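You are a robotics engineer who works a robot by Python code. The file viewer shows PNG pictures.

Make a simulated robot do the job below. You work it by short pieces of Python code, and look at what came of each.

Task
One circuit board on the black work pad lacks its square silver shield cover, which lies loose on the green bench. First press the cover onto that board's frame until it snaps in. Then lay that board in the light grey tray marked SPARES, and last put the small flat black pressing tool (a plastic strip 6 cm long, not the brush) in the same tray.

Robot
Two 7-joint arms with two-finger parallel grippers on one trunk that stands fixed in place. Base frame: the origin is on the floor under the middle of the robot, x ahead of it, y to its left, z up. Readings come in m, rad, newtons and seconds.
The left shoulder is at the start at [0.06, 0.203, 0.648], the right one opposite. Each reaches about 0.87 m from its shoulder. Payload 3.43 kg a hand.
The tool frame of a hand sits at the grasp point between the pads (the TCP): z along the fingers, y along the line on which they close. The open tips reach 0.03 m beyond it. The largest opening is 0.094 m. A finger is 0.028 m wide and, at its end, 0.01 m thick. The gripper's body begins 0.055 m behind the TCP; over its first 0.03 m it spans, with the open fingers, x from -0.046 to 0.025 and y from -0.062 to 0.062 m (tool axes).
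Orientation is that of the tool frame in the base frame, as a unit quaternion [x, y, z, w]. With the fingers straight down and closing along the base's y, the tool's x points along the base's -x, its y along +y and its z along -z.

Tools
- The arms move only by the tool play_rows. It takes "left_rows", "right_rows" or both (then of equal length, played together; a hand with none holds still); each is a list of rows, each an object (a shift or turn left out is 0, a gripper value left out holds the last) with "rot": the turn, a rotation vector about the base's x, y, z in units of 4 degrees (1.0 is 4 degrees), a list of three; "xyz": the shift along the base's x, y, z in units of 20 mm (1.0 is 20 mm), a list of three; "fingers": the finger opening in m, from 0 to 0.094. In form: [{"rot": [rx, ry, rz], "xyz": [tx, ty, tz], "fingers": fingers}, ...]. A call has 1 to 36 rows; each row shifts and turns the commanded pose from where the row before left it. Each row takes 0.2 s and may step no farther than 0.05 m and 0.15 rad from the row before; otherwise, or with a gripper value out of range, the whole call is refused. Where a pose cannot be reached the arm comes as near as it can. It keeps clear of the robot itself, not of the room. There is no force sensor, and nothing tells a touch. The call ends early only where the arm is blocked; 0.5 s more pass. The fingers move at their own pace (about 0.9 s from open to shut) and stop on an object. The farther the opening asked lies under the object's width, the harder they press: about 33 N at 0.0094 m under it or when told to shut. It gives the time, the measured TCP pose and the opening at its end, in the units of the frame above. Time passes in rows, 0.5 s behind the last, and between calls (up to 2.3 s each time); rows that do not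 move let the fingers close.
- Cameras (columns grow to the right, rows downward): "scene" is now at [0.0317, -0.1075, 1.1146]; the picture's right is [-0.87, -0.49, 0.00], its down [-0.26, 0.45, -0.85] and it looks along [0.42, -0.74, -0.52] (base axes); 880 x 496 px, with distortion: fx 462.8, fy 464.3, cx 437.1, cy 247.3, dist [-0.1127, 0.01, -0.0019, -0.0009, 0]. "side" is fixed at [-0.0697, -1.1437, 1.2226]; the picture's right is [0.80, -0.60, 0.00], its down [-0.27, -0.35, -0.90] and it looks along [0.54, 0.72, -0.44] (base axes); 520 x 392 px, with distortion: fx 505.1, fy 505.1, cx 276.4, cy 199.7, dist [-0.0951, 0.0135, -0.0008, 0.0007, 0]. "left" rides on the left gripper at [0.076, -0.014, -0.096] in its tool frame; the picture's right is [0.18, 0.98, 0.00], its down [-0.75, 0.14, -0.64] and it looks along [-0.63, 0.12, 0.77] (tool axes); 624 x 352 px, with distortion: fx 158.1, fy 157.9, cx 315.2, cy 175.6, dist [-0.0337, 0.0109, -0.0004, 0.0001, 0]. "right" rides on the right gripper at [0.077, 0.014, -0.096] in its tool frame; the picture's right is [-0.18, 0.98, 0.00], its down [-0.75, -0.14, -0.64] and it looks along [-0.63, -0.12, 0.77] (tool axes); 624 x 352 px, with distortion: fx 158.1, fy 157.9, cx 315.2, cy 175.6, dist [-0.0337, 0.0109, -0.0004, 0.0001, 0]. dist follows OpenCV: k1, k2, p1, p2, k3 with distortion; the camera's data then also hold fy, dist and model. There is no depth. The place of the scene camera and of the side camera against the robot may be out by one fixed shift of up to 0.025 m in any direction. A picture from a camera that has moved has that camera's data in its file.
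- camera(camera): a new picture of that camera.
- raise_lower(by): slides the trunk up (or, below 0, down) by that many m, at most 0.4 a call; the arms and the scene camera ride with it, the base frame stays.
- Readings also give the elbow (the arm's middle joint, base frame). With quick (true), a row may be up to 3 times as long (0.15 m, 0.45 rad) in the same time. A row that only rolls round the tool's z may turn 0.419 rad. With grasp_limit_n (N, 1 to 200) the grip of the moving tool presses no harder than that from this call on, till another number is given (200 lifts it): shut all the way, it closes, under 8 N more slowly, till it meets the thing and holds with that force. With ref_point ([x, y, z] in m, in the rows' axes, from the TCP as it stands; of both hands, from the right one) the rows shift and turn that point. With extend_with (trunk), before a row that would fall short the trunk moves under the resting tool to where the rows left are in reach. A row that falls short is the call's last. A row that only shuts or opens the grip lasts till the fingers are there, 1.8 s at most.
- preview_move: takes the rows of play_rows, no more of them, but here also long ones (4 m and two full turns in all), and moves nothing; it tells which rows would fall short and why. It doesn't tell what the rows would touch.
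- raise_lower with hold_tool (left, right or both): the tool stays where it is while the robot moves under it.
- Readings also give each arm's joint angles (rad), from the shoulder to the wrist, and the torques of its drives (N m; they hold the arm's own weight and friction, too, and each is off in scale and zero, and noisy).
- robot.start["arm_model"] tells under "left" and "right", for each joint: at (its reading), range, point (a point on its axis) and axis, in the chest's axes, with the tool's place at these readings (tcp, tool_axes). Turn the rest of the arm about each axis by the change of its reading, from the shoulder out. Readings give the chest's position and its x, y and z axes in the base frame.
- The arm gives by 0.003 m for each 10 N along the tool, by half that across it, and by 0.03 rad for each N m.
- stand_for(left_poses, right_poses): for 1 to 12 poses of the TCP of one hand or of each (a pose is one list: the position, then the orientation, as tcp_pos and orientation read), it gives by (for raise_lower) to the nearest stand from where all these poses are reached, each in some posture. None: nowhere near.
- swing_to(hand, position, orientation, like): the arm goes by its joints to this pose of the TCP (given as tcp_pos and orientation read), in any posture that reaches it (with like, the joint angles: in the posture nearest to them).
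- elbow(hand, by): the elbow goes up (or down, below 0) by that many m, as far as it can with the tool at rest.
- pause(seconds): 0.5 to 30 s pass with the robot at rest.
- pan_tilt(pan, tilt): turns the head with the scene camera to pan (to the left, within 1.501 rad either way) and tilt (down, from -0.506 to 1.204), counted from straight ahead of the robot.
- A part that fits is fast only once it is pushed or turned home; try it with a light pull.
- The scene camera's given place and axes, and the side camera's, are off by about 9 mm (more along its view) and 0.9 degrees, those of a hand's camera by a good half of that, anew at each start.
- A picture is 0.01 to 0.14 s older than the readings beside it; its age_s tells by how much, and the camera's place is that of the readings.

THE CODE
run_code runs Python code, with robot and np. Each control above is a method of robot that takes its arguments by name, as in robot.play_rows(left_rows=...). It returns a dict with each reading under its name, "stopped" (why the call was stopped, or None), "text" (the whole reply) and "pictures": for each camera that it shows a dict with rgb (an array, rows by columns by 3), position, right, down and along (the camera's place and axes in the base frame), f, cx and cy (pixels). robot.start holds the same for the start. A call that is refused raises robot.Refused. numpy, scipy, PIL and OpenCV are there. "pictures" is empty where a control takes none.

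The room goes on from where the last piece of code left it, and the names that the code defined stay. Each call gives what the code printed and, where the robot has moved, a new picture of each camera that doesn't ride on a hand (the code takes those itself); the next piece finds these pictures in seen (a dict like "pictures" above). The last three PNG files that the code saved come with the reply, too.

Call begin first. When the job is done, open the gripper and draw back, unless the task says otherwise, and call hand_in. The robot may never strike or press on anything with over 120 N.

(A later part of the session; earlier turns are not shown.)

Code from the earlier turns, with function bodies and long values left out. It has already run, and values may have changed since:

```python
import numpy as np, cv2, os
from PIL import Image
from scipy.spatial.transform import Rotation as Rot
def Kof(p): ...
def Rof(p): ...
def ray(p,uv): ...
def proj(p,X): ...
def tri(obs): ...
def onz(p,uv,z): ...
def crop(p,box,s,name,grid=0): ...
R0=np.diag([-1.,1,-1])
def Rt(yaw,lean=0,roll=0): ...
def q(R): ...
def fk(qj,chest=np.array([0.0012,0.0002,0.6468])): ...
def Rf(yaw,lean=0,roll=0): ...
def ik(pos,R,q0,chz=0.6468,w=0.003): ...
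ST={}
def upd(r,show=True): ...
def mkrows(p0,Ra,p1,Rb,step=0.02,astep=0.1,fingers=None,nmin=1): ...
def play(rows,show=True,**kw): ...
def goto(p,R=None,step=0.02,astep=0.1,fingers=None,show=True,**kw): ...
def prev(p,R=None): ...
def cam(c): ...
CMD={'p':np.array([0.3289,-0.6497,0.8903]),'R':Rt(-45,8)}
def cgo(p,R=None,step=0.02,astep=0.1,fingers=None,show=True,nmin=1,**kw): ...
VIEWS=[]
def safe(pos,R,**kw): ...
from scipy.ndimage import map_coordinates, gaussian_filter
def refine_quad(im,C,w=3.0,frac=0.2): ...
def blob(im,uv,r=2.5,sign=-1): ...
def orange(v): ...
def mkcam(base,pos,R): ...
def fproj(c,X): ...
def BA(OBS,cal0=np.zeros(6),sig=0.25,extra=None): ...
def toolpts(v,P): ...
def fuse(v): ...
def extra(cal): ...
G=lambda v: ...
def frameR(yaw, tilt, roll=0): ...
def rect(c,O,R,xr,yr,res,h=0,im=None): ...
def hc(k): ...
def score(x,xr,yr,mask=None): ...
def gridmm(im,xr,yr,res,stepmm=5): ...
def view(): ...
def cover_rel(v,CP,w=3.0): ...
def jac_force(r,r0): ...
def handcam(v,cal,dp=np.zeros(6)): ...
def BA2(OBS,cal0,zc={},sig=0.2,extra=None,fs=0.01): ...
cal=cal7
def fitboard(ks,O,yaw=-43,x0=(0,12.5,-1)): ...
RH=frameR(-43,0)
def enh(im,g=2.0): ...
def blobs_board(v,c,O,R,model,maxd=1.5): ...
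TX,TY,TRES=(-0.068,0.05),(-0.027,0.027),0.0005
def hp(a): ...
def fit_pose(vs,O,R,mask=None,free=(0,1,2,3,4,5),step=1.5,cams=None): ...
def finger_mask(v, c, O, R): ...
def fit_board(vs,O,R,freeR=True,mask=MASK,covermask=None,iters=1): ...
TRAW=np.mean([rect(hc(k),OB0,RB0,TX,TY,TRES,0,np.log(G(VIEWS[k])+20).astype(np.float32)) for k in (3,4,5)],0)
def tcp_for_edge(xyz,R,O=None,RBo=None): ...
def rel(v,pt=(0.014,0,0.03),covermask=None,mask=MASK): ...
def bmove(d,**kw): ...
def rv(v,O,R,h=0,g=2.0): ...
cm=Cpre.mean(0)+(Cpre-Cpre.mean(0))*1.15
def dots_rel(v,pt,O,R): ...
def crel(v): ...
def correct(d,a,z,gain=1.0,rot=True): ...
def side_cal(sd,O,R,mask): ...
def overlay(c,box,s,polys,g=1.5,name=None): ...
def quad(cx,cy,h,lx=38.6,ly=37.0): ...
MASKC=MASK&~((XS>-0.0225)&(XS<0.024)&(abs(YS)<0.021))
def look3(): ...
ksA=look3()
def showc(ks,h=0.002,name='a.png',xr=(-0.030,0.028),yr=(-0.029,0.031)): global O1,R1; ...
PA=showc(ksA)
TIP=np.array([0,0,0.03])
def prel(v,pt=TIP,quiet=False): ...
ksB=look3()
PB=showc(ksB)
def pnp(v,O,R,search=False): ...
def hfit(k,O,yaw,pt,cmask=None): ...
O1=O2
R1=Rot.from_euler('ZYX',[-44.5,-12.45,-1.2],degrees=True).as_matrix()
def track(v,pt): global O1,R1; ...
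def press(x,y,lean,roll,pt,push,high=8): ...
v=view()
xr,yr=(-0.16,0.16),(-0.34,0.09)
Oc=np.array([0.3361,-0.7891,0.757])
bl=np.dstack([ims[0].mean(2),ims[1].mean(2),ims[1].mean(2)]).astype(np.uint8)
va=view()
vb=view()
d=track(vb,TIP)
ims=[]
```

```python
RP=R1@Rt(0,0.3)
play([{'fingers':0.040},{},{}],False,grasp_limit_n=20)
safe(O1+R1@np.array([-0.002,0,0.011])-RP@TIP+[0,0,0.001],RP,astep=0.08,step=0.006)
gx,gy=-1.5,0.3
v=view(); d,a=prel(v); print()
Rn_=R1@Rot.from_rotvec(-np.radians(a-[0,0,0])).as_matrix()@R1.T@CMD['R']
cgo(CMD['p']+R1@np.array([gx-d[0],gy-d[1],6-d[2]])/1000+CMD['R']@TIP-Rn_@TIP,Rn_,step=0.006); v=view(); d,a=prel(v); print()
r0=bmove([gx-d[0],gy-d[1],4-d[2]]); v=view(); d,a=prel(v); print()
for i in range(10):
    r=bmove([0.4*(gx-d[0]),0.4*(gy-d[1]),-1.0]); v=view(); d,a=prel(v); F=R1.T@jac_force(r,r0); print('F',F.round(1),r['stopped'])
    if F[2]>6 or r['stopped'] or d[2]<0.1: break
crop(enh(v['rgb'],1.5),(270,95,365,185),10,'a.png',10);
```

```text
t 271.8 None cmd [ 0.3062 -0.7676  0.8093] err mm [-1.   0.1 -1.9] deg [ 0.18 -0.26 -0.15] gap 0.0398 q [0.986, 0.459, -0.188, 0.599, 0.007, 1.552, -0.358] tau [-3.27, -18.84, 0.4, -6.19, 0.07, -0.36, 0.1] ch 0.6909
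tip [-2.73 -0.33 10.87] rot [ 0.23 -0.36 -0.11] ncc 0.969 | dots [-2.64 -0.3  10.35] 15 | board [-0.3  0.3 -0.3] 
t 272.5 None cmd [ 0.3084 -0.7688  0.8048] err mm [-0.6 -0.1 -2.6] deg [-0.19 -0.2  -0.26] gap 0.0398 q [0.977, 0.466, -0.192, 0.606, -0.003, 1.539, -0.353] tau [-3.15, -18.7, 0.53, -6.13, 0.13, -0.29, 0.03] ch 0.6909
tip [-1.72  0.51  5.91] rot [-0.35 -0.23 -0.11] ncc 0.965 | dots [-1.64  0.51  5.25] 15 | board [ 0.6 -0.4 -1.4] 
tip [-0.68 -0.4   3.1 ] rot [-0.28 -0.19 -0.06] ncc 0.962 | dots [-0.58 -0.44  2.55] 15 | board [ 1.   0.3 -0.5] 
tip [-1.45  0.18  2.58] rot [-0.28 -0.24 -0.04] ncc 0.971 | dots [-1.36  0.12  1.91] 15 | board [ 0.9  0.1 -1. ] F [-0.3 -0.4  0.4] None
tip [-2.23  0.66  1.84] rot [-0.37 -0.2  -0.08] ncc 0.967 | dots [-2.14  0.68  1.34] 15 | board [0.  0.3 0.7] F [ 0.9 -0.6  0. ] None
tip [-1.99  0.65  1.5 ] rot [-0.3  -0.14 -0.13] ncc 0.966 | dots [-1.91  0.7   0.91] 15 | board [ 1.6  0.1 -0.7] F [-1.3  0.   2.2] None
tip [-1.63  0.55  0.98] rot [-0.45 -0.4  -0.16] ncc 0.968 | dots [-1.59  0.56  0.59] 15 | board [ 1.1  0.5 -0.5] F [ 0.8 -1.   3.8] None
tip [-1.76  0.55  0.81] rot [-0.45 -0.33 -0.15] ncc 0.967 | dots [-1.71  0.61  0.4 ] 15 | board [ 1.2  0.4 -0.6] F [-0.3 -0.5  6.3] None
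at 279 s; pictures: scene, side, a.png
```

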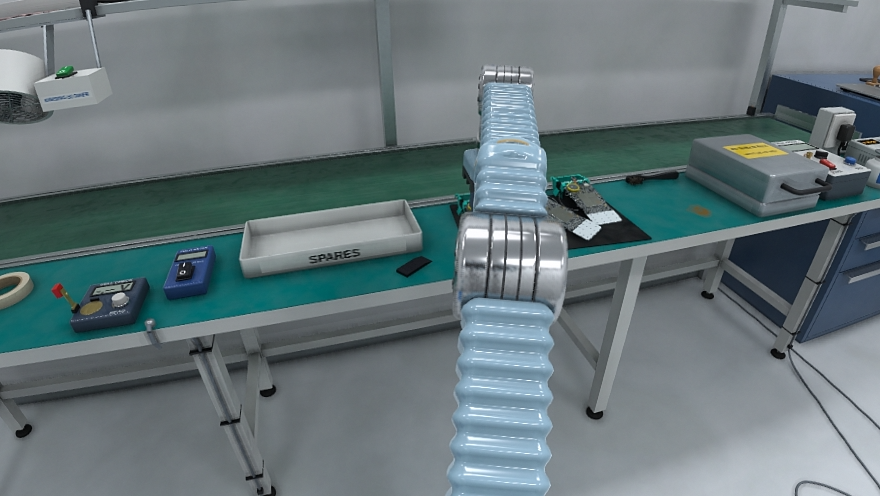

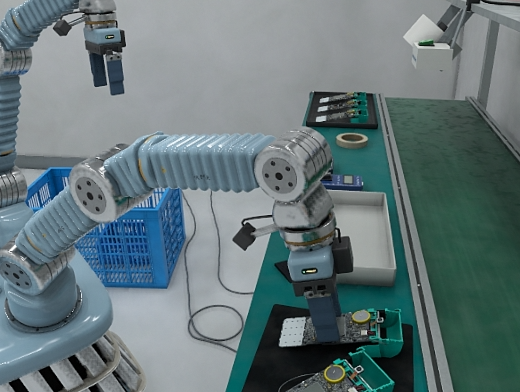

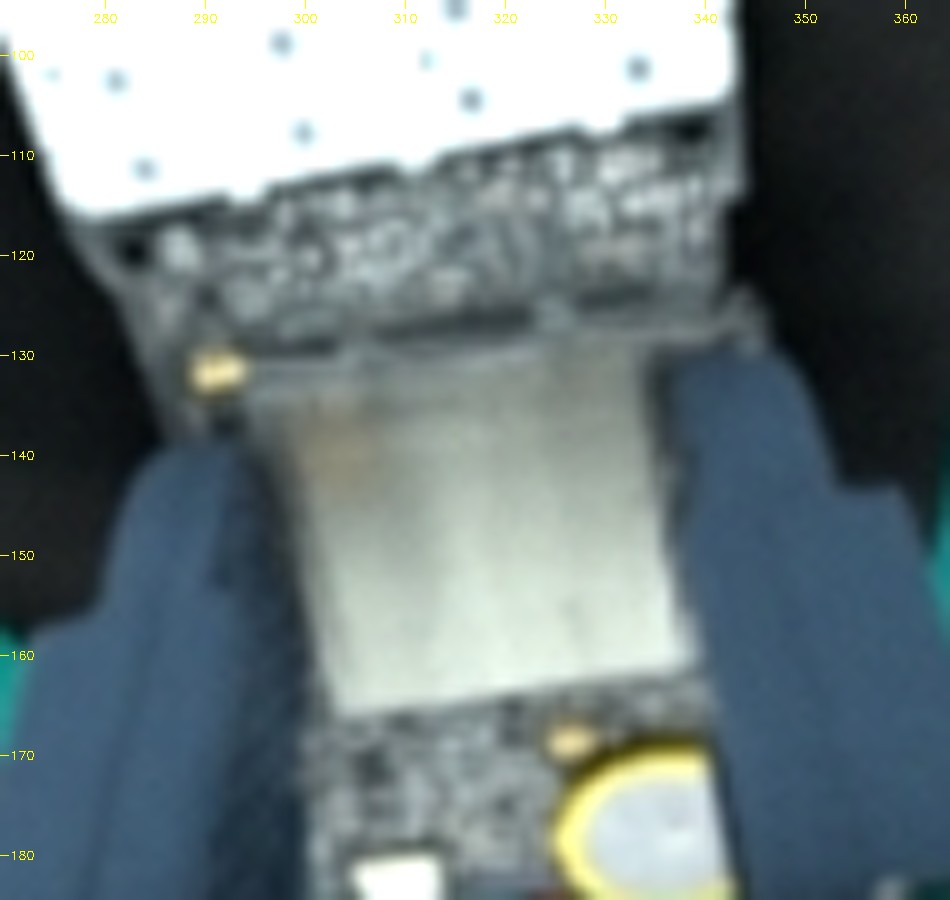

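```python
pv=np.array([0,0.021,0.03]); Rn_=R1@Rot.from_rotvec([np.radians(0.8),0,0]).as_matrix()@R1.T@CMD['R']
r=cgo(CMD['p']+CMD['R']@pv-Rn_@pv,Rn_,show=False); v=view(); d,a=prel(v); print('F',(R1.T@jac_force(r,r0)).round(1))
play([{'fingers':0.032},{},{}],grasp_limit_n=10)
v=view(); d,a=prel(v); print('F',(R1.T@jac_force(ST['r'],r0)).round(1))
ims=[crop(enh(v['rgb'],1.5),(265,55,365,195),5,None,10)]; sds=[crop(cam('side'),(265,290,415,365),5,None,10)]
for dz in (2.5,1.5,1.5,1.5):
    r=bmove([0,0,dz],nmin=2); v=view(); d,a=prel(v); print('F',(R1.T@jac_force(r,r0)).round(1),r['right_finger_gap'])
    if r['right_finger_gap']<0.034 or d[2]>3: break
ims.append(crop(enh(v['rgb'],1.5),(265,55,365,195),5,None,10))
sds.append(crop(cam('side'),(265,290,415,365),5,None,10))
Image.fromarray(np.hstack(ims)).save('a.png'); Image.fromarray(np.hstack(sds)).save('b.png')
```

```text
tip [-1.93  0.67  0.42] rot [ 0.44 -0.25 -0.08] ncc 0.968 | dots [-1.86  0.65 -0.1 ] 15 | board [ 0.1 -0.   0.2] F [-0.9 -1.2  6.6]
t 281.1 stop None p [ 0.3092 -0.7687  0.7986] z [ 0.1484 -0.1596 -0.976 ] y [ 0.7161  0.698  -0.0052] gap 0.0361 
   q [0.991, 0.482, -0.185, 0.593, 0.016, 1.546, -0.358] tau [-3.5, -14.32, 1.05, -4.07, 0.37, -0.43, 0.05] chz 0.6905
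tip [-2.18  0.34  0.25] rot [ 0.66 -0.02 -0.02] ncc 0.968 | dots [-2.12  0.35 -0.18] 15 | board [0.7 1.5 0.1] F [ 0.1 -1.8  6.6]
tip [-2.29  0.17  0.47] rot [0.72 0.03 0.1 ] ncc 0.965 | dots [-2.18  0.13 -0.23] 15 | board [0.8 1.5 0.1] F [-0.3  0.5  1.3] 0.0361
tip [-2.55  0.55  1.99] rot [ 0.65 -0.04 -0.27] ncc 0.968 | dots [-2.49  0.53  1.57] 15 | board [ 1.6  0.8 -0.1] F [ 1.2 -0.7 -0.5] 0.0361
tip [-1.53 -0.05  3.93] rot [ 0.63 -0.03 -0.36] ncc 0.965 | dots [-1.54 -0.03  3.63] 15 | board [ 0.8  0.3 -0.1] F [ 0.8 -0.8 -0.8] 0.0361
at 284 s; pictures: scene, side, a.png, b.png
```

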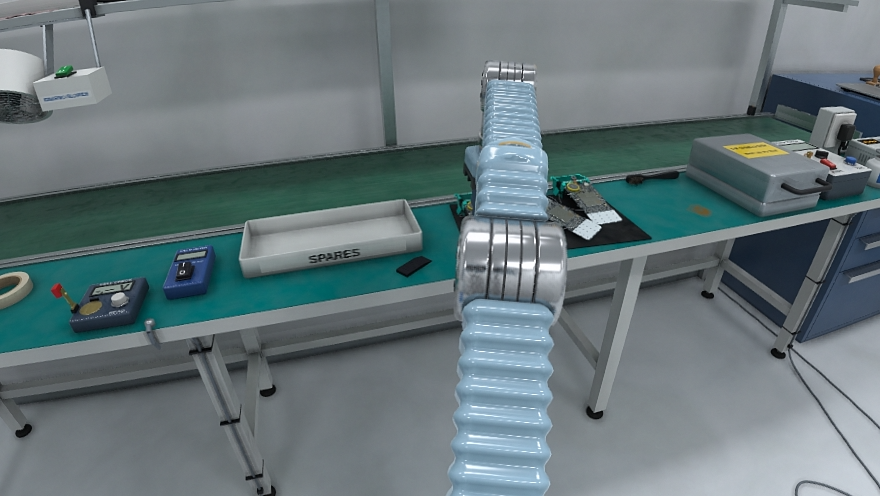

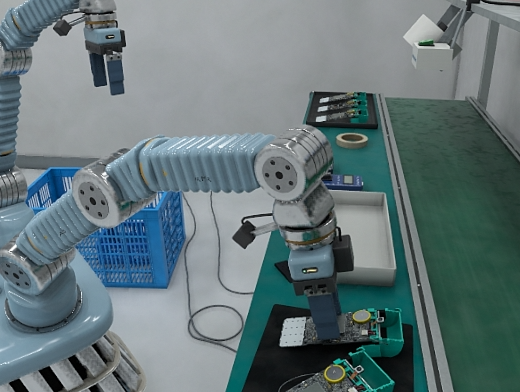

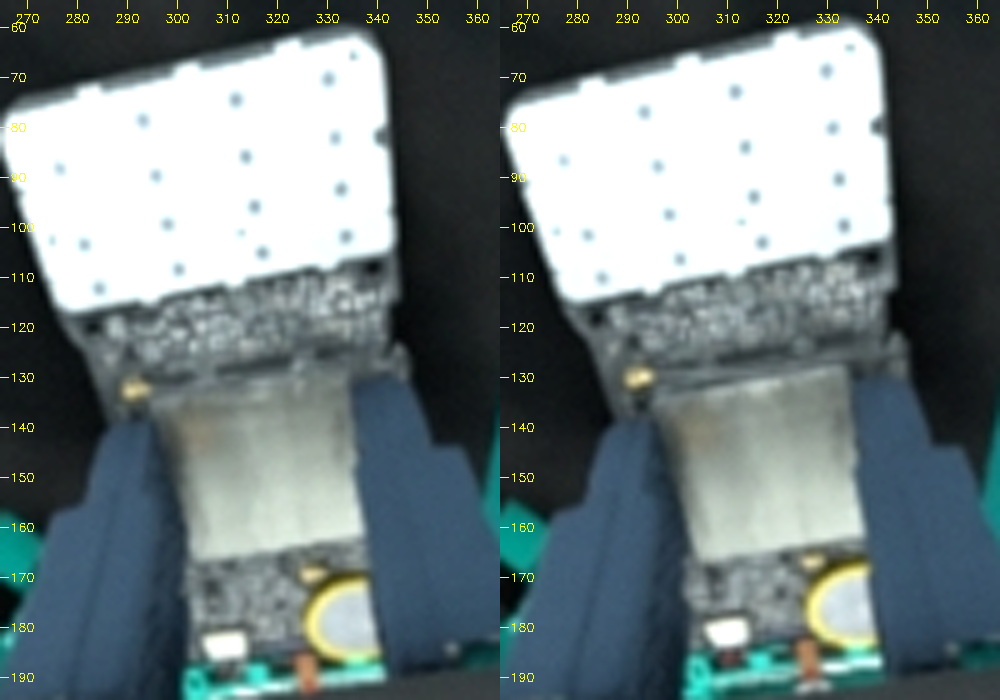

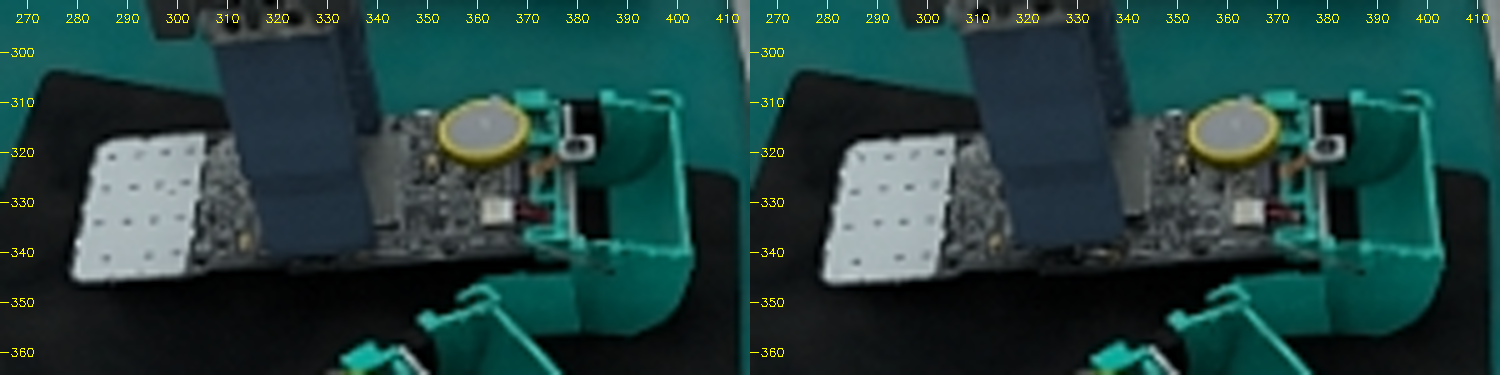

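```python
kM=len(VIEWS)-1
# first guess of the neighbour from its old outline
On=Oc+RH@np.array([-0.056,-0.140,0]); On[2]=0.7686
def vis_ok(k,O):
    c=handcam(VIEWS[k],cal); u=fproj(c,O)[0]
    if not(10<u[0]<610 and 10<u[1]<178): return None
    return u if finger_mask(VIEWS[k],c,None,None)[int(u[1]),int(u[0])]==0 else None
print([(k,vis_ok(k,On).round()) for k in range(112) if vis_ok(k,On) is not None])
w=VIEWS[5]; c=hc(5); g=np.log(G(w)+20).astype(np.float32)
def nsc(dx,dy,yaw):
    R=Rot.from_euler('ZYX',[yaw,-12.4,-1],degrees=True).as_matrix(); O=On+np.array([dx,dy,0])/1000
    a=gaussian_filter(rect(c,O,R,TX,TY,TRES,0,g),2)[MASKC]; t=gaussian_filter(TRAW,2)[MASKC]
    return -np.corrcoef(a,t)[0,1]
best=min((nsc(dx,dy,yaw),dx,dy,yaw) for dx in range(-12,13,3) for dy in range(-12,13,3) for yaw in range(-28,-5,3)); print(best)
On=On+np.array([best[1],best[2],0])/1000; Rnb=Rot.from_euler('ZYX',[best[3],-12.4,-1],degrees=True).as_matrix()
Os,Rnb,s_=fit_board([w],On,Rnb,False,mask=MASKC); On=Os[0]; print(On,Rot.from_matrix(Rnb).as_euler('ZYX',degrees=True),s_)
Image.fromarray(gridmm(enh(rect(handcam(w,cal),On,Rnb,(-0.075,0.06),(-0.04,0.04),0.0001,0.0),1.3),(-0.075,0.06),(-0.04,0.04),0.0001)).save('a.png')
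```

```text
[(0, array([193., 158.])), (1, array([171., 171.])), (2, array([180., 144.])), (3, array([153., 100.])), (4, array([153., 120.])), (5, array([200.,  69.])), (8, array([88., 43.])), (47, array([145., 109.])), (48, array([122., 115.])), (49, array([112., 120.])), (50, array([103., 125.])), (51, array([108., 123.])), (52, array([111., 119.])), (53, array([163., 150.])), (54, array([161., 151.])), (55, array([160., 153.])), (56, array([161., 154.])), (57, array([161., 155.])), (58, array([159., 157.])), (59, array([184., 139.])), (60, array([182., 135.])), (63, array([181., 177.])), (64, array([178., 140.])), (65, array([172., 145.])), (66, array([172., 145.])), (67, array([171., 147.])), (68, array([171., 147.])), (69, array([170., 148.])), (70, array([170., 149.])), (71, array([170., 150.])), (72, array([170., 150.])), (73, array([169., 148.])), (74, array([176., 154.])), (75, array([177., 156.])), (76, array([182., 160.])), (77, array([180., 162.])), (78, array([183., 161.])), (79, array([186., 163.])), (80, array([188., 152.])), (83, array([195., 140.])), (94, array([190., 148.])), (95, array([186., 155.])), (96, array([184., 156.])), (97, array([183., 158.])), (98, array([183., 158.])), (99, array([183., 158.])), (100, array([182., 157.])), (101, array([181., 157.])), (102, array([181., 157.])), (103, array([181., 157.])), (104, array([181., 158.])), (105, array([181., 158.])), (106, array([179., 159.])), (107, array([185., 153.])), (108, array([197., 151.])), (110, array([190., 146.]))]
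(np.float64(-0.004120343808587051), 12, -12, -19)
[ 0.213  -0.8624  0.7697] [-18.0179 -12.3831  -1.2015] 0.13706437048907705
at 284 s; pictures: a.png
```

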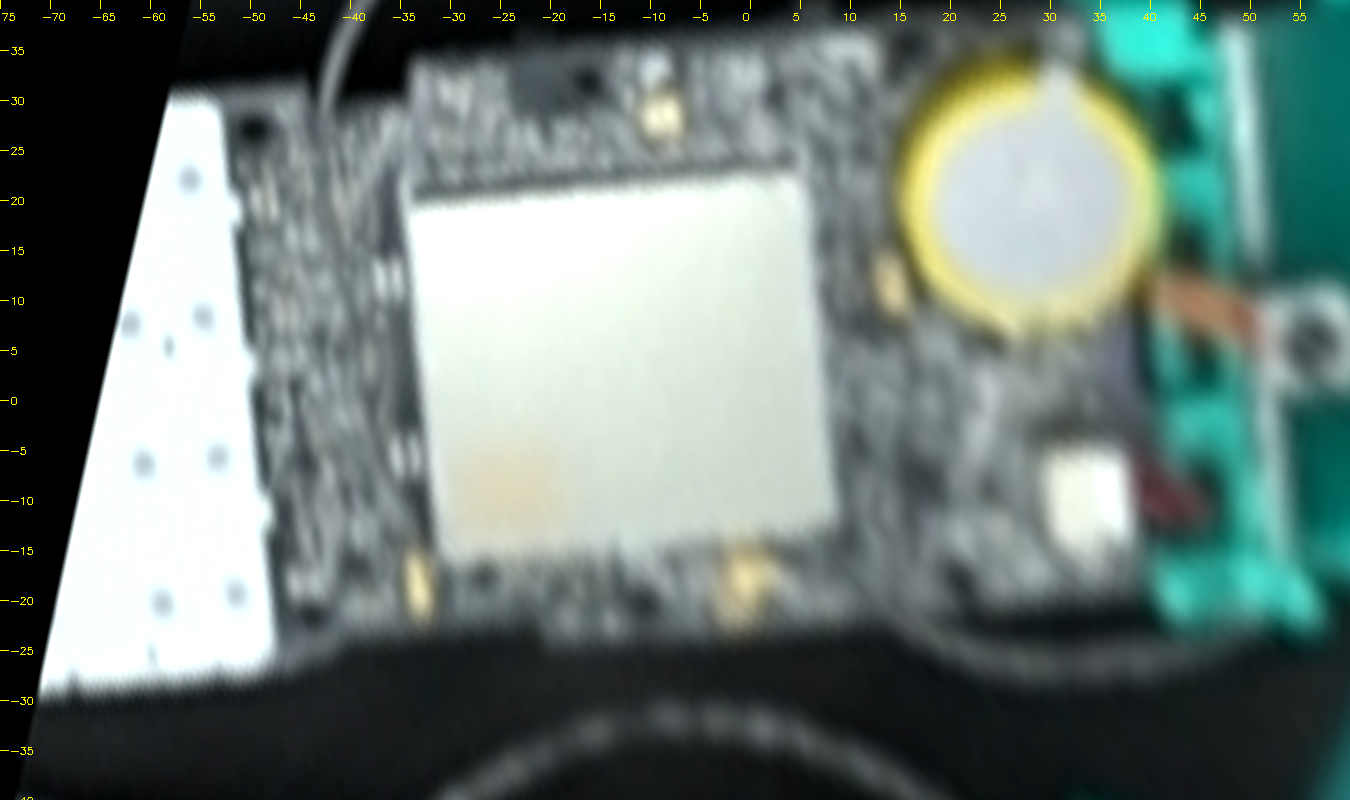

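```python
On=On+Rnb@np.array([-0.0127,0.004,-0.001]); Rnb=Rot.from_euler('ZYX',[-13.2,-12.4,-1],degrees=True).as_matrix()
kn=[5,3,4,47,60,83,110,2]
Osn=[]
for k in kn:
    Os,R_,s_=fit_board([VIEWS[k]],On,Rnb,False,mask=MASKC); Osn.append(Os[0]); print(k,((Os[0]-On)@Rnb*1000).round(1),Rot.from_matrix(R_).as_euler('ZYX',degrees=True).round(1),round(s_,2))
On=np.median(Osn,0)
Osn,Rnb,s_=fit_board([VIEWS[k] for k in kn],On,Rnb,True,mask=MASKC); print(Osn.mean(0),((Osn-On)@Rnb*1000).round(1),Rot.from_matrix(Rnb).as_euler('ZYX',degrees=True).round(2),s_)
xr=(-0.030,0.028);yr=(-0.029,0.031);res=0.00014
ims=[]
for k,O in zip(kn,Osn):
    c=handcam(VIEWS[k],cal); im=gridmm(enh(rect(c,O,Rnb,xr,yr,res,0.002),1.2),xr,yr,res)
    dv=Rnb.T@(c['position']-O); print(k,'view slope',(dv[:2]/dv[2]).round(2),round(np.linalg.norm(dv),3))
    cv2.rectangle(im,(int((-0.0004-0.0193-xr[0])/res),int((yr[1]-0.0184)/res)),(int((-0.0004+0.0193-xr[0])/res),int((yr[1]+0.0186)/res)),(255,0,0),1); ims.append(im)
Image.fromarray(np.vstack([np.hstack(ims[:4]),np.hstack(ims[4:])])).save('a.png')
```

```text
5 [0.8 4.2 4.4] [-12.5 -12.4  -1.1] 0.86
3 [0.5 8.  4.7] [-12.7 -12.4  -1.1] 0.74
4 [ 3.4 12.9  7.4] [-12.3 -12.4  -1.1] 0.59
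47 [-0.1  5.4  1.8] [-12.6 -12.4  -1.1] 0.68
60 [0.4 8.1 4.5] [-12.6 -12.4  -1.1] 0.81
83 [0.9 5.7 3. ] [-12.7 -12.4  -1.1] 0.81
110 [1.3 5.4 2.6] [-12.2 -12.4  -1.2] 0.78
2 [0.3 6.7 2.9] [-12.7 -12.4  -1.1] 0.79
[ 0.2049 -0.8465  0.7714] [[1.1 1.5 4.7]
 [0.4 3.2 2.2]
 [1.  3.8 1.6]
 [0.8 2.9 0.9]
 [0.3 3.  1.8]
 [0.7 1.2 0.9]
 [1.1 1.4 0.6]
 [0.2 2.2 0.7]] [-12.68 -12.77   0.28] 0.8028537683965828
5 view slope [0.07 0.94] 0.218
3 view slope [0.36 1.28] 0.223
4 view slope [0.44 1.35] 0.212
47 view slope [0.37 1.43] 0.201
60 view slope [0.29 1.21] 0.218
83 view slope [0.14 1.26] 0.228
110 view slope [0.02 1.64] 0.217
2 view slope [0.32 1.34] 0.275
at 284 s; pictures: a.png
```

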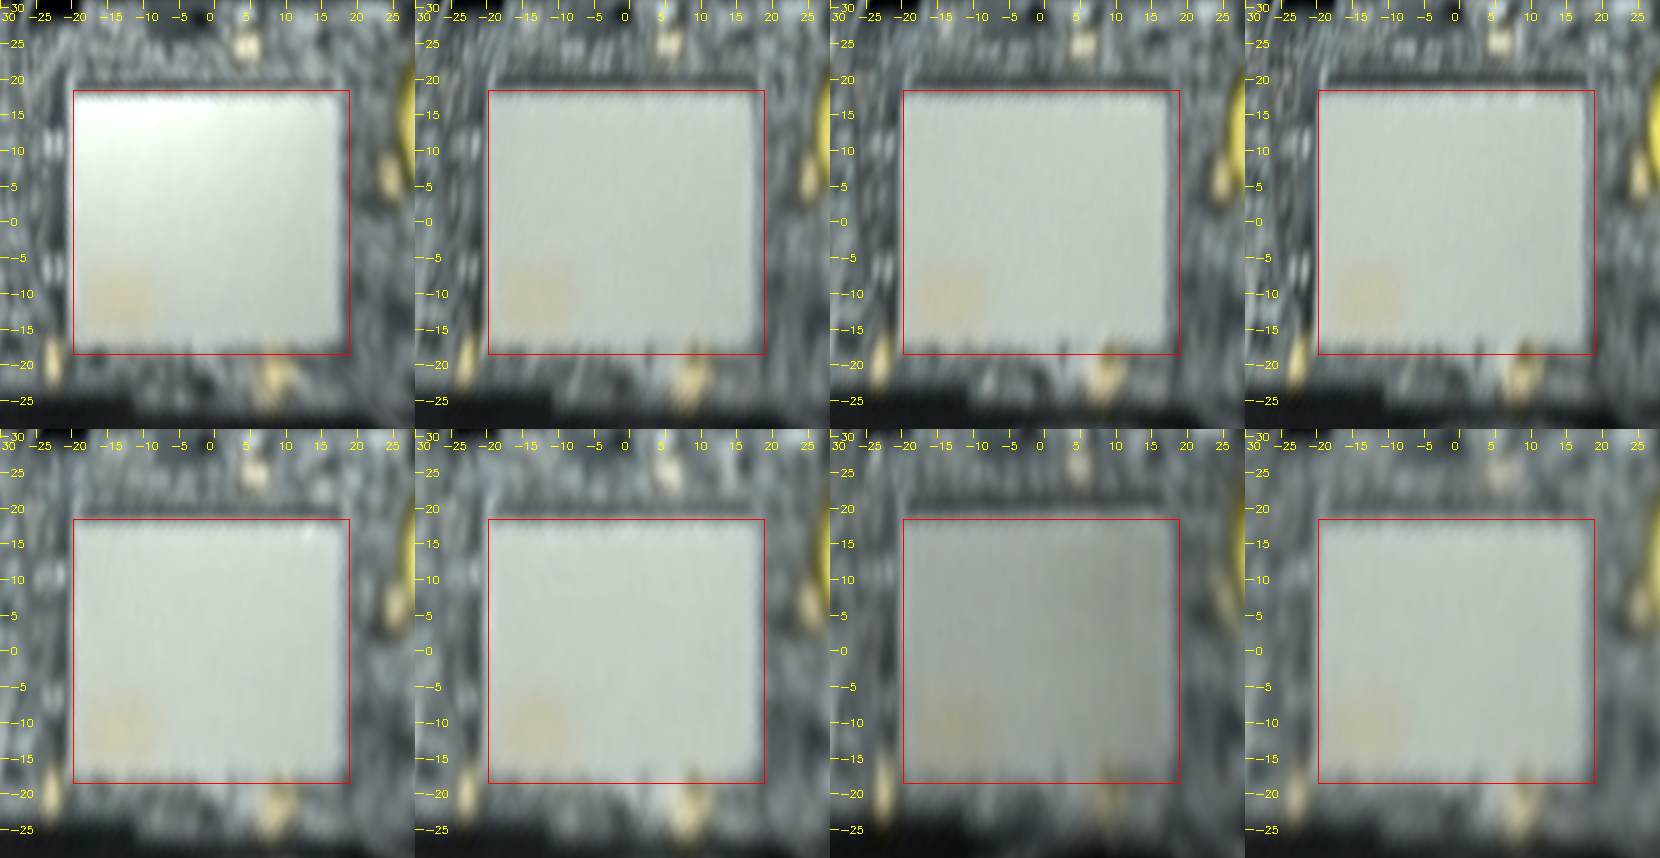

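```python
def edges(k,O,R,h=0.002,fit=True,cmask=None):
    v=VIEWS[k]
    if fit:
        Os,R,s_=fit_board([v],O,R,False,mask=MASKC,covermask=cmask); O=Os[0]
    c=handcam(v,cal); res=0.00005; xr=yr=(-0.024,0.024)
    A=rect(c,O,R,xr,yr,res,h,G(v).astype(np.float32)); xs=np.arange(xr[0],xr[1],res)*1000; ys=np.arange(yr[1],yr[0],-res)*1000
    def e(p,cc,mid):
        m=abs(cc-mid)<2.2; g=-np.gradient(p,cc)[m]*np.sign(mid); g=np.clip(g-0.4*g.max(),0,None); return (g@cc[m])/max(g.sum(),1e-9)
    xf=e(A[abs(ys)<14].mean(0),xs,18.5); xn=e(A[(ys<-12)&(ys>-16)].mean(0),xs,-20)
    sel=(xs>-2)&(xs<16); py=A[:,sel].mean(1); yp=e(py,ys,18.5); ym=e(py,ys,-18.3)
    dv=R.T@(c['position']-O)
    print(k,'slope',(dv[:2]/dv[2]).round(2),'far %.2f near %.2f y+ %.2f y- %.2f yc %.2f'%(xf,xn,yp,ym,(yp+ym)/2))
Rq=lambda yaw:Rot.from_euler('ZYX',[yaw,-12.45,-1.1],degrees=True).as_matrix()
for k in ksA: edges(k,PA[0].mean(0),Rq(-45.5))
print()
for k in ksB: edges(k,PB[0].mean(0),Rq(-45.8))
print()
for k in range(len(VIEWS)):
    if VIEWS[k] is va or VIEWS[k] is vb: edges(k,np.array([0.3134,-0.7759,0.7688]),Rq(-45.56))
print()
for k,O in zip(kn,Osn): edges(k,O,Rnb,fit=False)
```

```text
108 slope [-0.55  0.04] far 18.32 near -20.63 y+ 18.99 y- -18.38 yc 0.31
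109 slope [-0.26  0.37] far 18.41 near -20.11 y+ 20.26 y- -17.92 yc 1.17
110 slope [-0.76  0.05] far 18.14 near -19.90 y+ 18.64 y- -18.25 yc 0.20
111 slope [-0.33 -0.28] far 18.60 near -19.73 y+ 18.55 y- -20.02 yc -0.74

135 slope [-0.56  0.04] far 18.22 near -20.27 y+ 18.83 y- -18.50 yc 0.17
136 slope [-0.27  0.37] far 18.07 near -20.33 y+ 20.24 y- -17.91 yc 1.16
137 slope [-0.75  0.05] far 17.95 near -20.03 y+ 18.46 y- -18.32 yc 0.07
138 slope [-0.33 -0.3 ] far 18.18 near -19.78 y+ 18.53 y- -20.09 yc -0.78

206 slope [-0.25  0.8 ] far 18.33 near -20.20 y+ 17.93 y- -17.52 yc 0.20
207 slope [-0.63  0.12] far 18.17 near -20.22 y+ 18.27 y- -18.40 yc -0.06

5 slope [0.07 0.94] far 17.56 near -20.59 y+ 18.00 y- -17.46 yc 0.27
3 slope [0.36 1.28] far 17.82 near -20.40 y+ 18.35 y- -17.50 yc 0.42
4 slope [0.44 1.35] far 16.99 near -20.45 y+ 18.20 y- -17.22 yc 0.49
47 slope [0.37 1.43] far 17.78 near -20.34 y+ 18.63 y- -17.39 yc 0.62
60 slope [0.29 1.21] far 18.18 near -20.55 y+ 18.12 y- -17.74 yc 0.19
83 slope [0.14 1.26] far 18.19 near -20.75 y+ 18.36 y- -17.64 yc 0.36
110 slope [0.02 1.64] far 18.07 near -20.31 y+ 19.35 y- -17.36 yc 0.99
2 slope [0.32 1.34] far 17.99 near -20.59 y+ 18.31 y- -17.87 yc 0.22
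at 284 s; pictures: none, as the robot has not moved
```

```python
O1=O1+R1@np.array([0.001,0.0005,0])
def prel2(v):
    Os,R_,s_=fit_board([v],O1,R1,False,mask=MASKC,covermask=cm)
    d=R_.T@(v['mp']+v['mR']@TIP-Os[0])*1000
    a=np.degrees(Rot.from_matrix(R_.T@v['mR']@R0.T).as_rotvec())
    im=G(v); fe=[]
    for u in (309,316,323):
        s=np.arange(158,171,0.1); p=map_coordinates(im,[s,np.full_like(s,u)],order=3); g=-np.gradient(p); g=np.clip(g-0.5*g.max(),0,None); fe.append(g@s/g.sum())
    print('tip',d.round(2),'rot',a.round(2),'board',((Os[0]-O1)@R1*1000).round(1),'far edge',np.round(np.mean(fe),2),end=' ')
    return d,a
for k in (101,104,105,kM-3,kM-2,kM-1,kM):
    if k<110:
        w=VIEWS[k]; im=G(w); fe=[]
        for u in (309,316,323):
            s=np.arange(158,171,0.1); p=map_coordinates(im,[s,np.full_like(s,u)],order=3); g=-np.gradient(p); g=np.clip(g-0.5*g.max(),0,None); fe.append(g@s/g.sum())
        print(k,np.mean(fe).round(2))
    else: d,a=prel2(VIEWS[k]); print()
gx,gy=-2.2,0.3
r0=ST['r']
r=bmove([gx-d[0],gy-d[1],-0.7]); d,a=prel2(view()); print((R1.T@jac_force(r,r0)).round(1))
for i in range(6):
    r=bmove([0.6*(gx-d[0]),0.6*(gy-d[1]),-0.6]); d,a=prel2(view()); F=R1.T@jac_force(r,r0); print(F.round(1))
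    if d[2]<1.1 or F[2]>2.5: break
```

```text
101 164.79
104 164.82
105 164.85
tip [-2.18  0.34  0.26] rot [ 0.66 -0.02 -0.01] board [-0.3  1.   0.1] far edge 165.05 
tip [-2.29  0.17  0.49] rot [0.72 0.03 0.1 ] board [-0.2  1.   0. ] far edge 165.12 
tip [-2.56  0.55  2.04] rot [ 0.65 -0.04 -0.25] board [ 0.6  0.2 -0.2] far edge 165.04 
tip [-1.58 -0.08  4.13] rot [ 0.63 -0.03 -0.41] board [-0.1 -0.1 -0.2] far edge 165.55 
tip [-2.16  0.33  4.11] rot [ 0.6   0.07 -0.38] board [-0.2  0.5 -1.5] far edge 165.04 [0.2 0.1 0.4]
tip [-2.82  0.72  3.65] rot [ 0.59  0.05 -0.43] board [ 0.6 -0.  -0.8] far edge 165.06 [-0.6  0.6  0.6]
tip [-1.74 -0.45  2.61] rot [ 0.67 -0.02 -0.42] board [0.4 0.1 0.4] far edge 165.28 [0.2 0.5 0.5]
tip [-2.17 -0.22  2.15] rot [ 0.58  0.02 -0.44] board [-0.7  1.5 -1.7] far edge 165.15 [0.3 0.1 0.3]
tip [-2.48  0.25  1.86] rot [ 0.6  -0.04 -0.33] board [-0.1  1.2 -1.2] far edge 165.09 [-0.7  0.4  1.1]
tip [-2.39  0.36  1.66] rot [ 0.59 -0.05 -0.34] board [-0.1  1.2 -1.2] far edge 164.97 [ 0.4 -0.1  1.8]
tip [-2.38  0.33  1.34] rot [ 0.52 -0.02 -0.29] board [-0.6  0.8 -0.7] far edge 165.18 [ 0.3 -0.5  2.2]
at 287 s; pictures: scene, side
```

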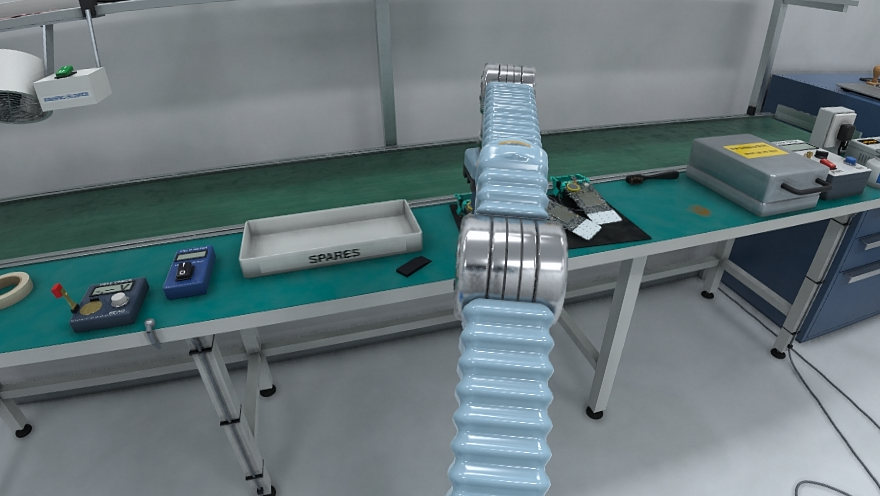

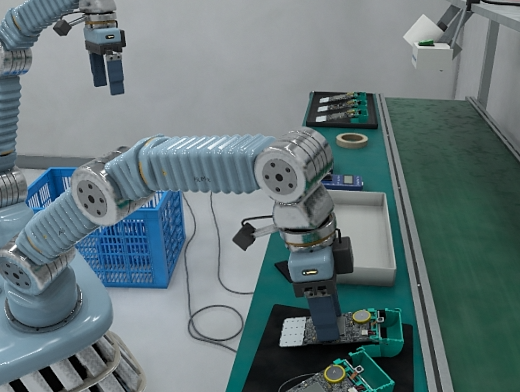

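```python
Rn_=R1@Rot.from_rotvec([0,0,np.radians(0.3)]).as_matrix()@R1.T@CMD['R']
r=cgo(CMD['p'],Rn_,show=False); d,a=prel2(view()); print((R1.T@jac_force(r,r0)).round(1))
for mv in ([0,1.5,0],[0,-1.5,0],[0,-1.5,0],[0,1.5,0],[1.5,0,0],[-1.5,0,0],[-1.5,0,0],[1.5,0,0]):
    r=bmove(mv); print(mv,end=' '); d,a=prel2(view()); print((R1.T@jac_force(r,r0)).round(1))
v=VIEWS[-1]; crop(enh(v['rgb'],1.5),(270,95,365,185),10,'a.png',10);
```

```text
tip [-2.18  0.2   0.59] rot [0.64 0.05 0.05] board [ 0.9  0.2 -0.5] far edge 165.11 [ 1.4 -0.9  2.4]
[0, 1.5, 0] tip [-2.38  0.21  0.47] rot [0.64 0.06 0.26] board [ 0.6  1.4 -1.6] far edge 165.16 [ 0.9 -1.1  2.6]
[0, -1.5, 0] tip [-2.55  0.18  0.66] rot [0.68 0.05 0.21] board [ 0.6  1.4 -1.8] far edge 165.13 [-1.3  1.5  4.3]
[0, -1.5, 0] tip [-2.67  0.04  0.49] rot [0.84 0.06 0.21] board [ 0.5  1.8 -1.8] far edge 165.12 [0.  2.8 3.4]
[0, 1.5, 0] tip [-3.3  -0.26  0.19] rot [0.81 0.07 0.06] board [ 1.2  1.1 -1.2] far edge 165.47 [1.2 0.9 1.3]
[1.5, 0, 0] tip [-2.01  0.06  0.67] rot [ 0.72  0.07 -0.45] board [ 1.8  0.3 -1.2] far edge 165.24 [-1.1  0.2  1.5]
[-1.5, 0, 0] tip [-2.58  0.2   0.81] rot [ 0.68  0.05 -0.19] board [ 1.7  0.9 -1.3] far edge 165.14 [ 1.1 -0.7  1.7]
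[-1.5, 0, 0] tip [-3.73  0.29  0.39] rot [ 0.67 -0.06 -0.26] board [ 1.5  0.5 -0.6] far edge 165.41 [ 2.6 -1.4  3.1]
[1.5, 0, 0] tip [-3.07  0.24  0.49] rot [ 0.72  0.16 -0.01] board [ 1.4  0.6 -1. ] far edge 165.4 [-1.   0.6  1.7]
at 293 s; pictures: scene, side, a.png
```

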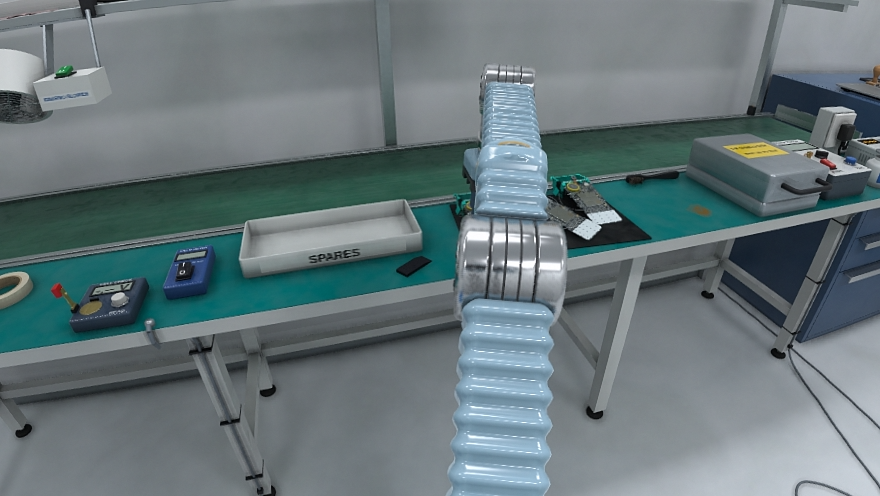

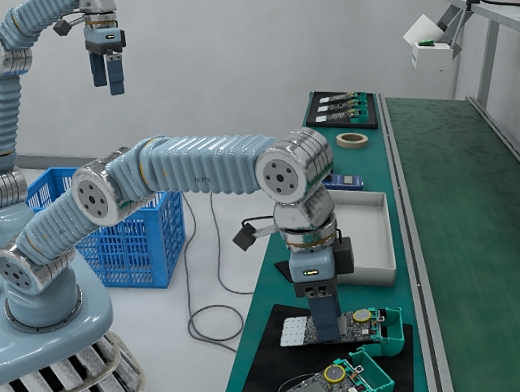

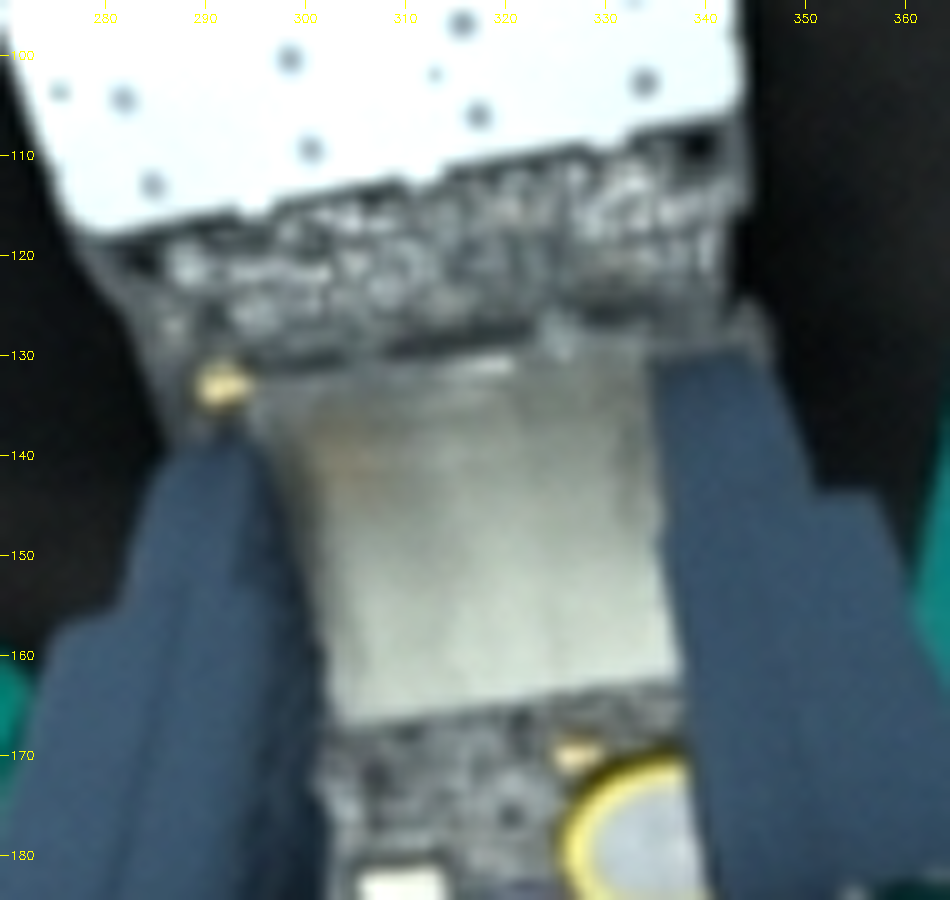

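```python
gx,gy=-1.9,0.1
r=bmove([0.6,0,1.0]); d,a=prel2(view()); print((R1.T@jac_force(r,r0)).round(1))
for i in range(6):
    if abs(d[0]-gx)<0.25 and abs(d[1]-gy)<0.25: break
    r=bmove([0.6*(gx-d[0]),0.6*(gy-d[1]),0]); d,a=prel2(view()); print((R1.T@jac_force(r,r0)).round(1))
v=VIEWS[-1]; crop(enh(v['rgb'],1.5),(270,95,365,185),10,'a.png',10);
```

```text
tip [-2.92  0.14  0.75] rot [0.77 0.06 0.01] board [ 1.1  1.7 -0.5] far edge 165.07 [-0.7  1.2  1. ]
tip [-2.66 -0.16  1.28] rot [ 0.77  0.05 -0.17] board [ 0.8  2.  -1. ] far edge 165.16 [0.4 0.7 0.1]
tip [-1.21 -0.15  1.78] rot [ 0.71  0.04 -0.27] board [ 1.   1.6 -1. ] far edge 165.04 [0.7 0.1 0.4]
tip [-1.32  0.    1.63] rot [ 0.71  0.05 -0.35] board [ 1.   1.6 -0.8] far edge 165.07 [0.6 0.4 0.3]
tip [-1.95 -0.26  1.84] rot [ 0.68  0.06 -0.34] board [ 0.1  0.6 -1.3] far edge 165.01 [0.2 0.6 0.4]
tip [-2.09 -0.29  2.04] rot [ 0.68  0.06 -0.32] board [ 1.4  1.9 -1.7] far edge 165.04 [-0.8  0.5  0.9]
tip [-1.59  0.54  1.97] rot [ 0.68  0.06 -0.35] board [ 0.9  1.  -1.7] far edge 165.08 [0.4 0.4 0.6]
at 296 s; pictures: scene, side, a.png
```

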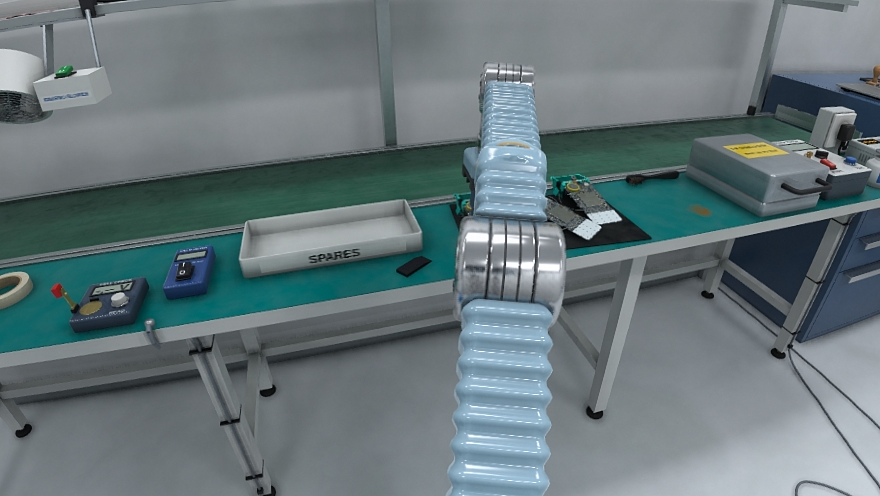

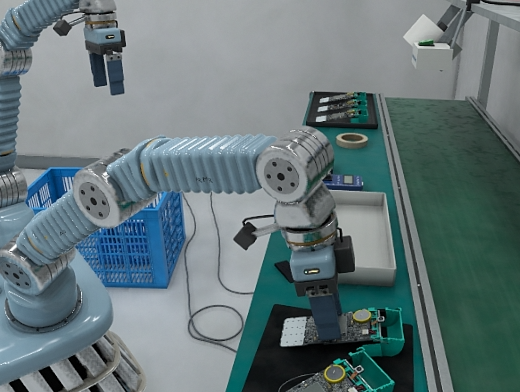

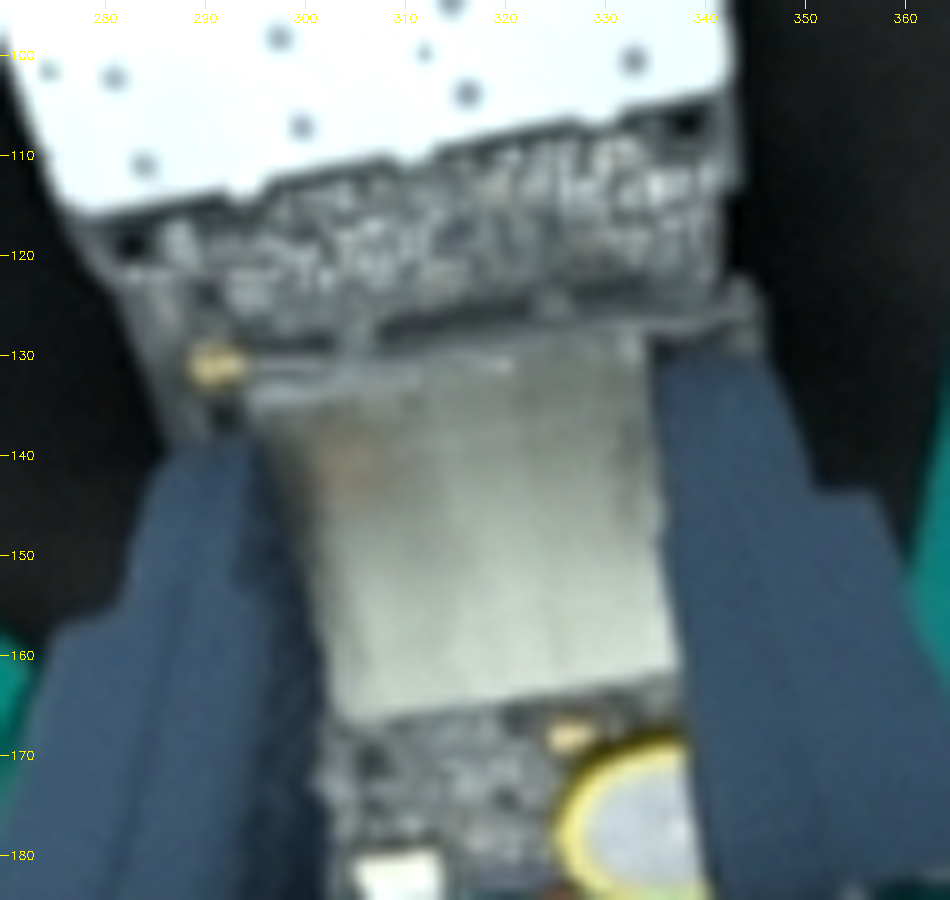

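```python
gx,gy=-1.7,0.25
for i in range(7):
    r=bmove([0.4*(gx-d[0]),0.4*(gy-d[1]),-0.5]); d,a=prel2(view()); F=R1.T@jac_force(r,r0); print(F.round(1))
    if d[2]<0.75 or F[2]>3.5: break
```

```text
tip [-1.58  0.55  1.98] rot [ 0.68  0.05 -0.34] board [ 0.9  1.  -2.1] far edge 165.05 [ 0.4 -0.4  1.7]
tip [-1.75  0.26  1.26] rot [ 0.62  0.04 -0.3 ] board [ 0.8  1.9 -1. ] far edge 165.08 [-0.6  1.8  3.1]
tip [-2.12  0.23  0.6 ] rot [ 0.69  0.09 -0.14] board [ 2.1  0.8 -0.1] far edge 165.11 [ 1.2 -0.9  2.3]
at 299 s; pictures: scene, side
```

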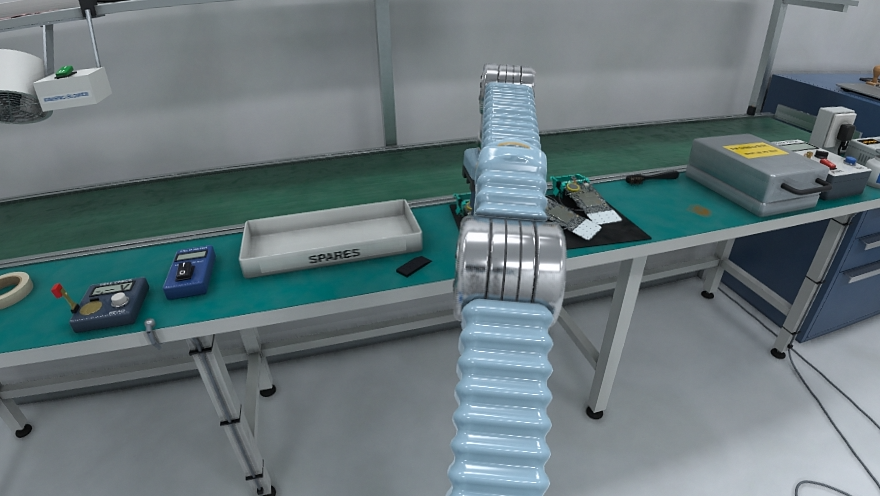

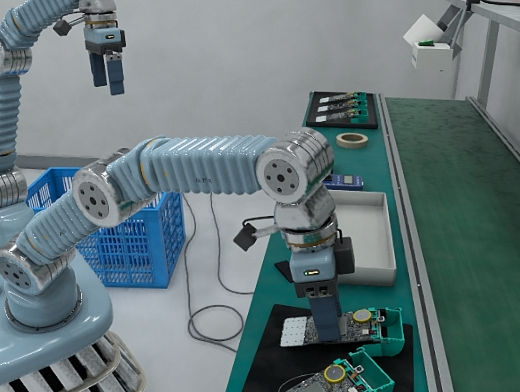

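```python
r=bmove([0,0,0.6]); d,a=prel2(view()); print((R1.T@jac_force(r,r0)).round(1))
play([{'fingers':0.040},{}]); d,a=prel2(view()); print()
bmove([0,0,10],nmin=3); v=view(); track(v,TIP); track(v,TIP)
safe(O1+RH@[-0.02,0.0,0.045],Rt(-45,16,0),fingers=0.07); play([{}],False); v=view(); track(v,TIP); kN=len(VIEWS)-1
edges(kN,O1,R1)
crop(enh(v['rgb'],1.3),(270,85,365,175),10,'a.png',10);
```

```text
tip [-2.33  0.25  0.49] rot [ 0.73  0.1  -0.09] board [2.1 0.8 0. ] far edge 165.15 [-1.1  1.8  2.1]
t 300.4 stop None p [ 0.3099 -0.7699  0.7979] z [ 0.1511 -0.1596 -0.9756] y [ 0.7085  0.7057 -0.0057] gap 0.04 
   q [0.991, 0.476, -0.185, 0.599, 0.016, 1.539, -0.368] tau [-3.0, -17.85, 0.65, -6.39, 0.09, -0.33, 0.06] chz 0.6903
tip [-2.23 -1.04  0.56] rot [ 0.68 -0.21  0.06] board [ 0.9  1.1 -0.8] far edge 164.88 
t 302.3 None cmd [ 0.3014 -0.7629  0.8127] err mm [-1.5  2.3 -2.7] deg [-0.03  0.07 -0.27] gap 0.0698 q [0.983, 0.354, -0.182, 0.785, 0.021, 1.422, -0.377] tau [-2.71, -17.25, 0.76, -6.8, 0.16, -0.27, 0.04] ch 0.6903
250 slope [-0.65  0.06] far 17.92 near -20.82 y+ 18.37 y- -18.45 yc -0.04
at 303 s; pictures: scene, side, a.png
```

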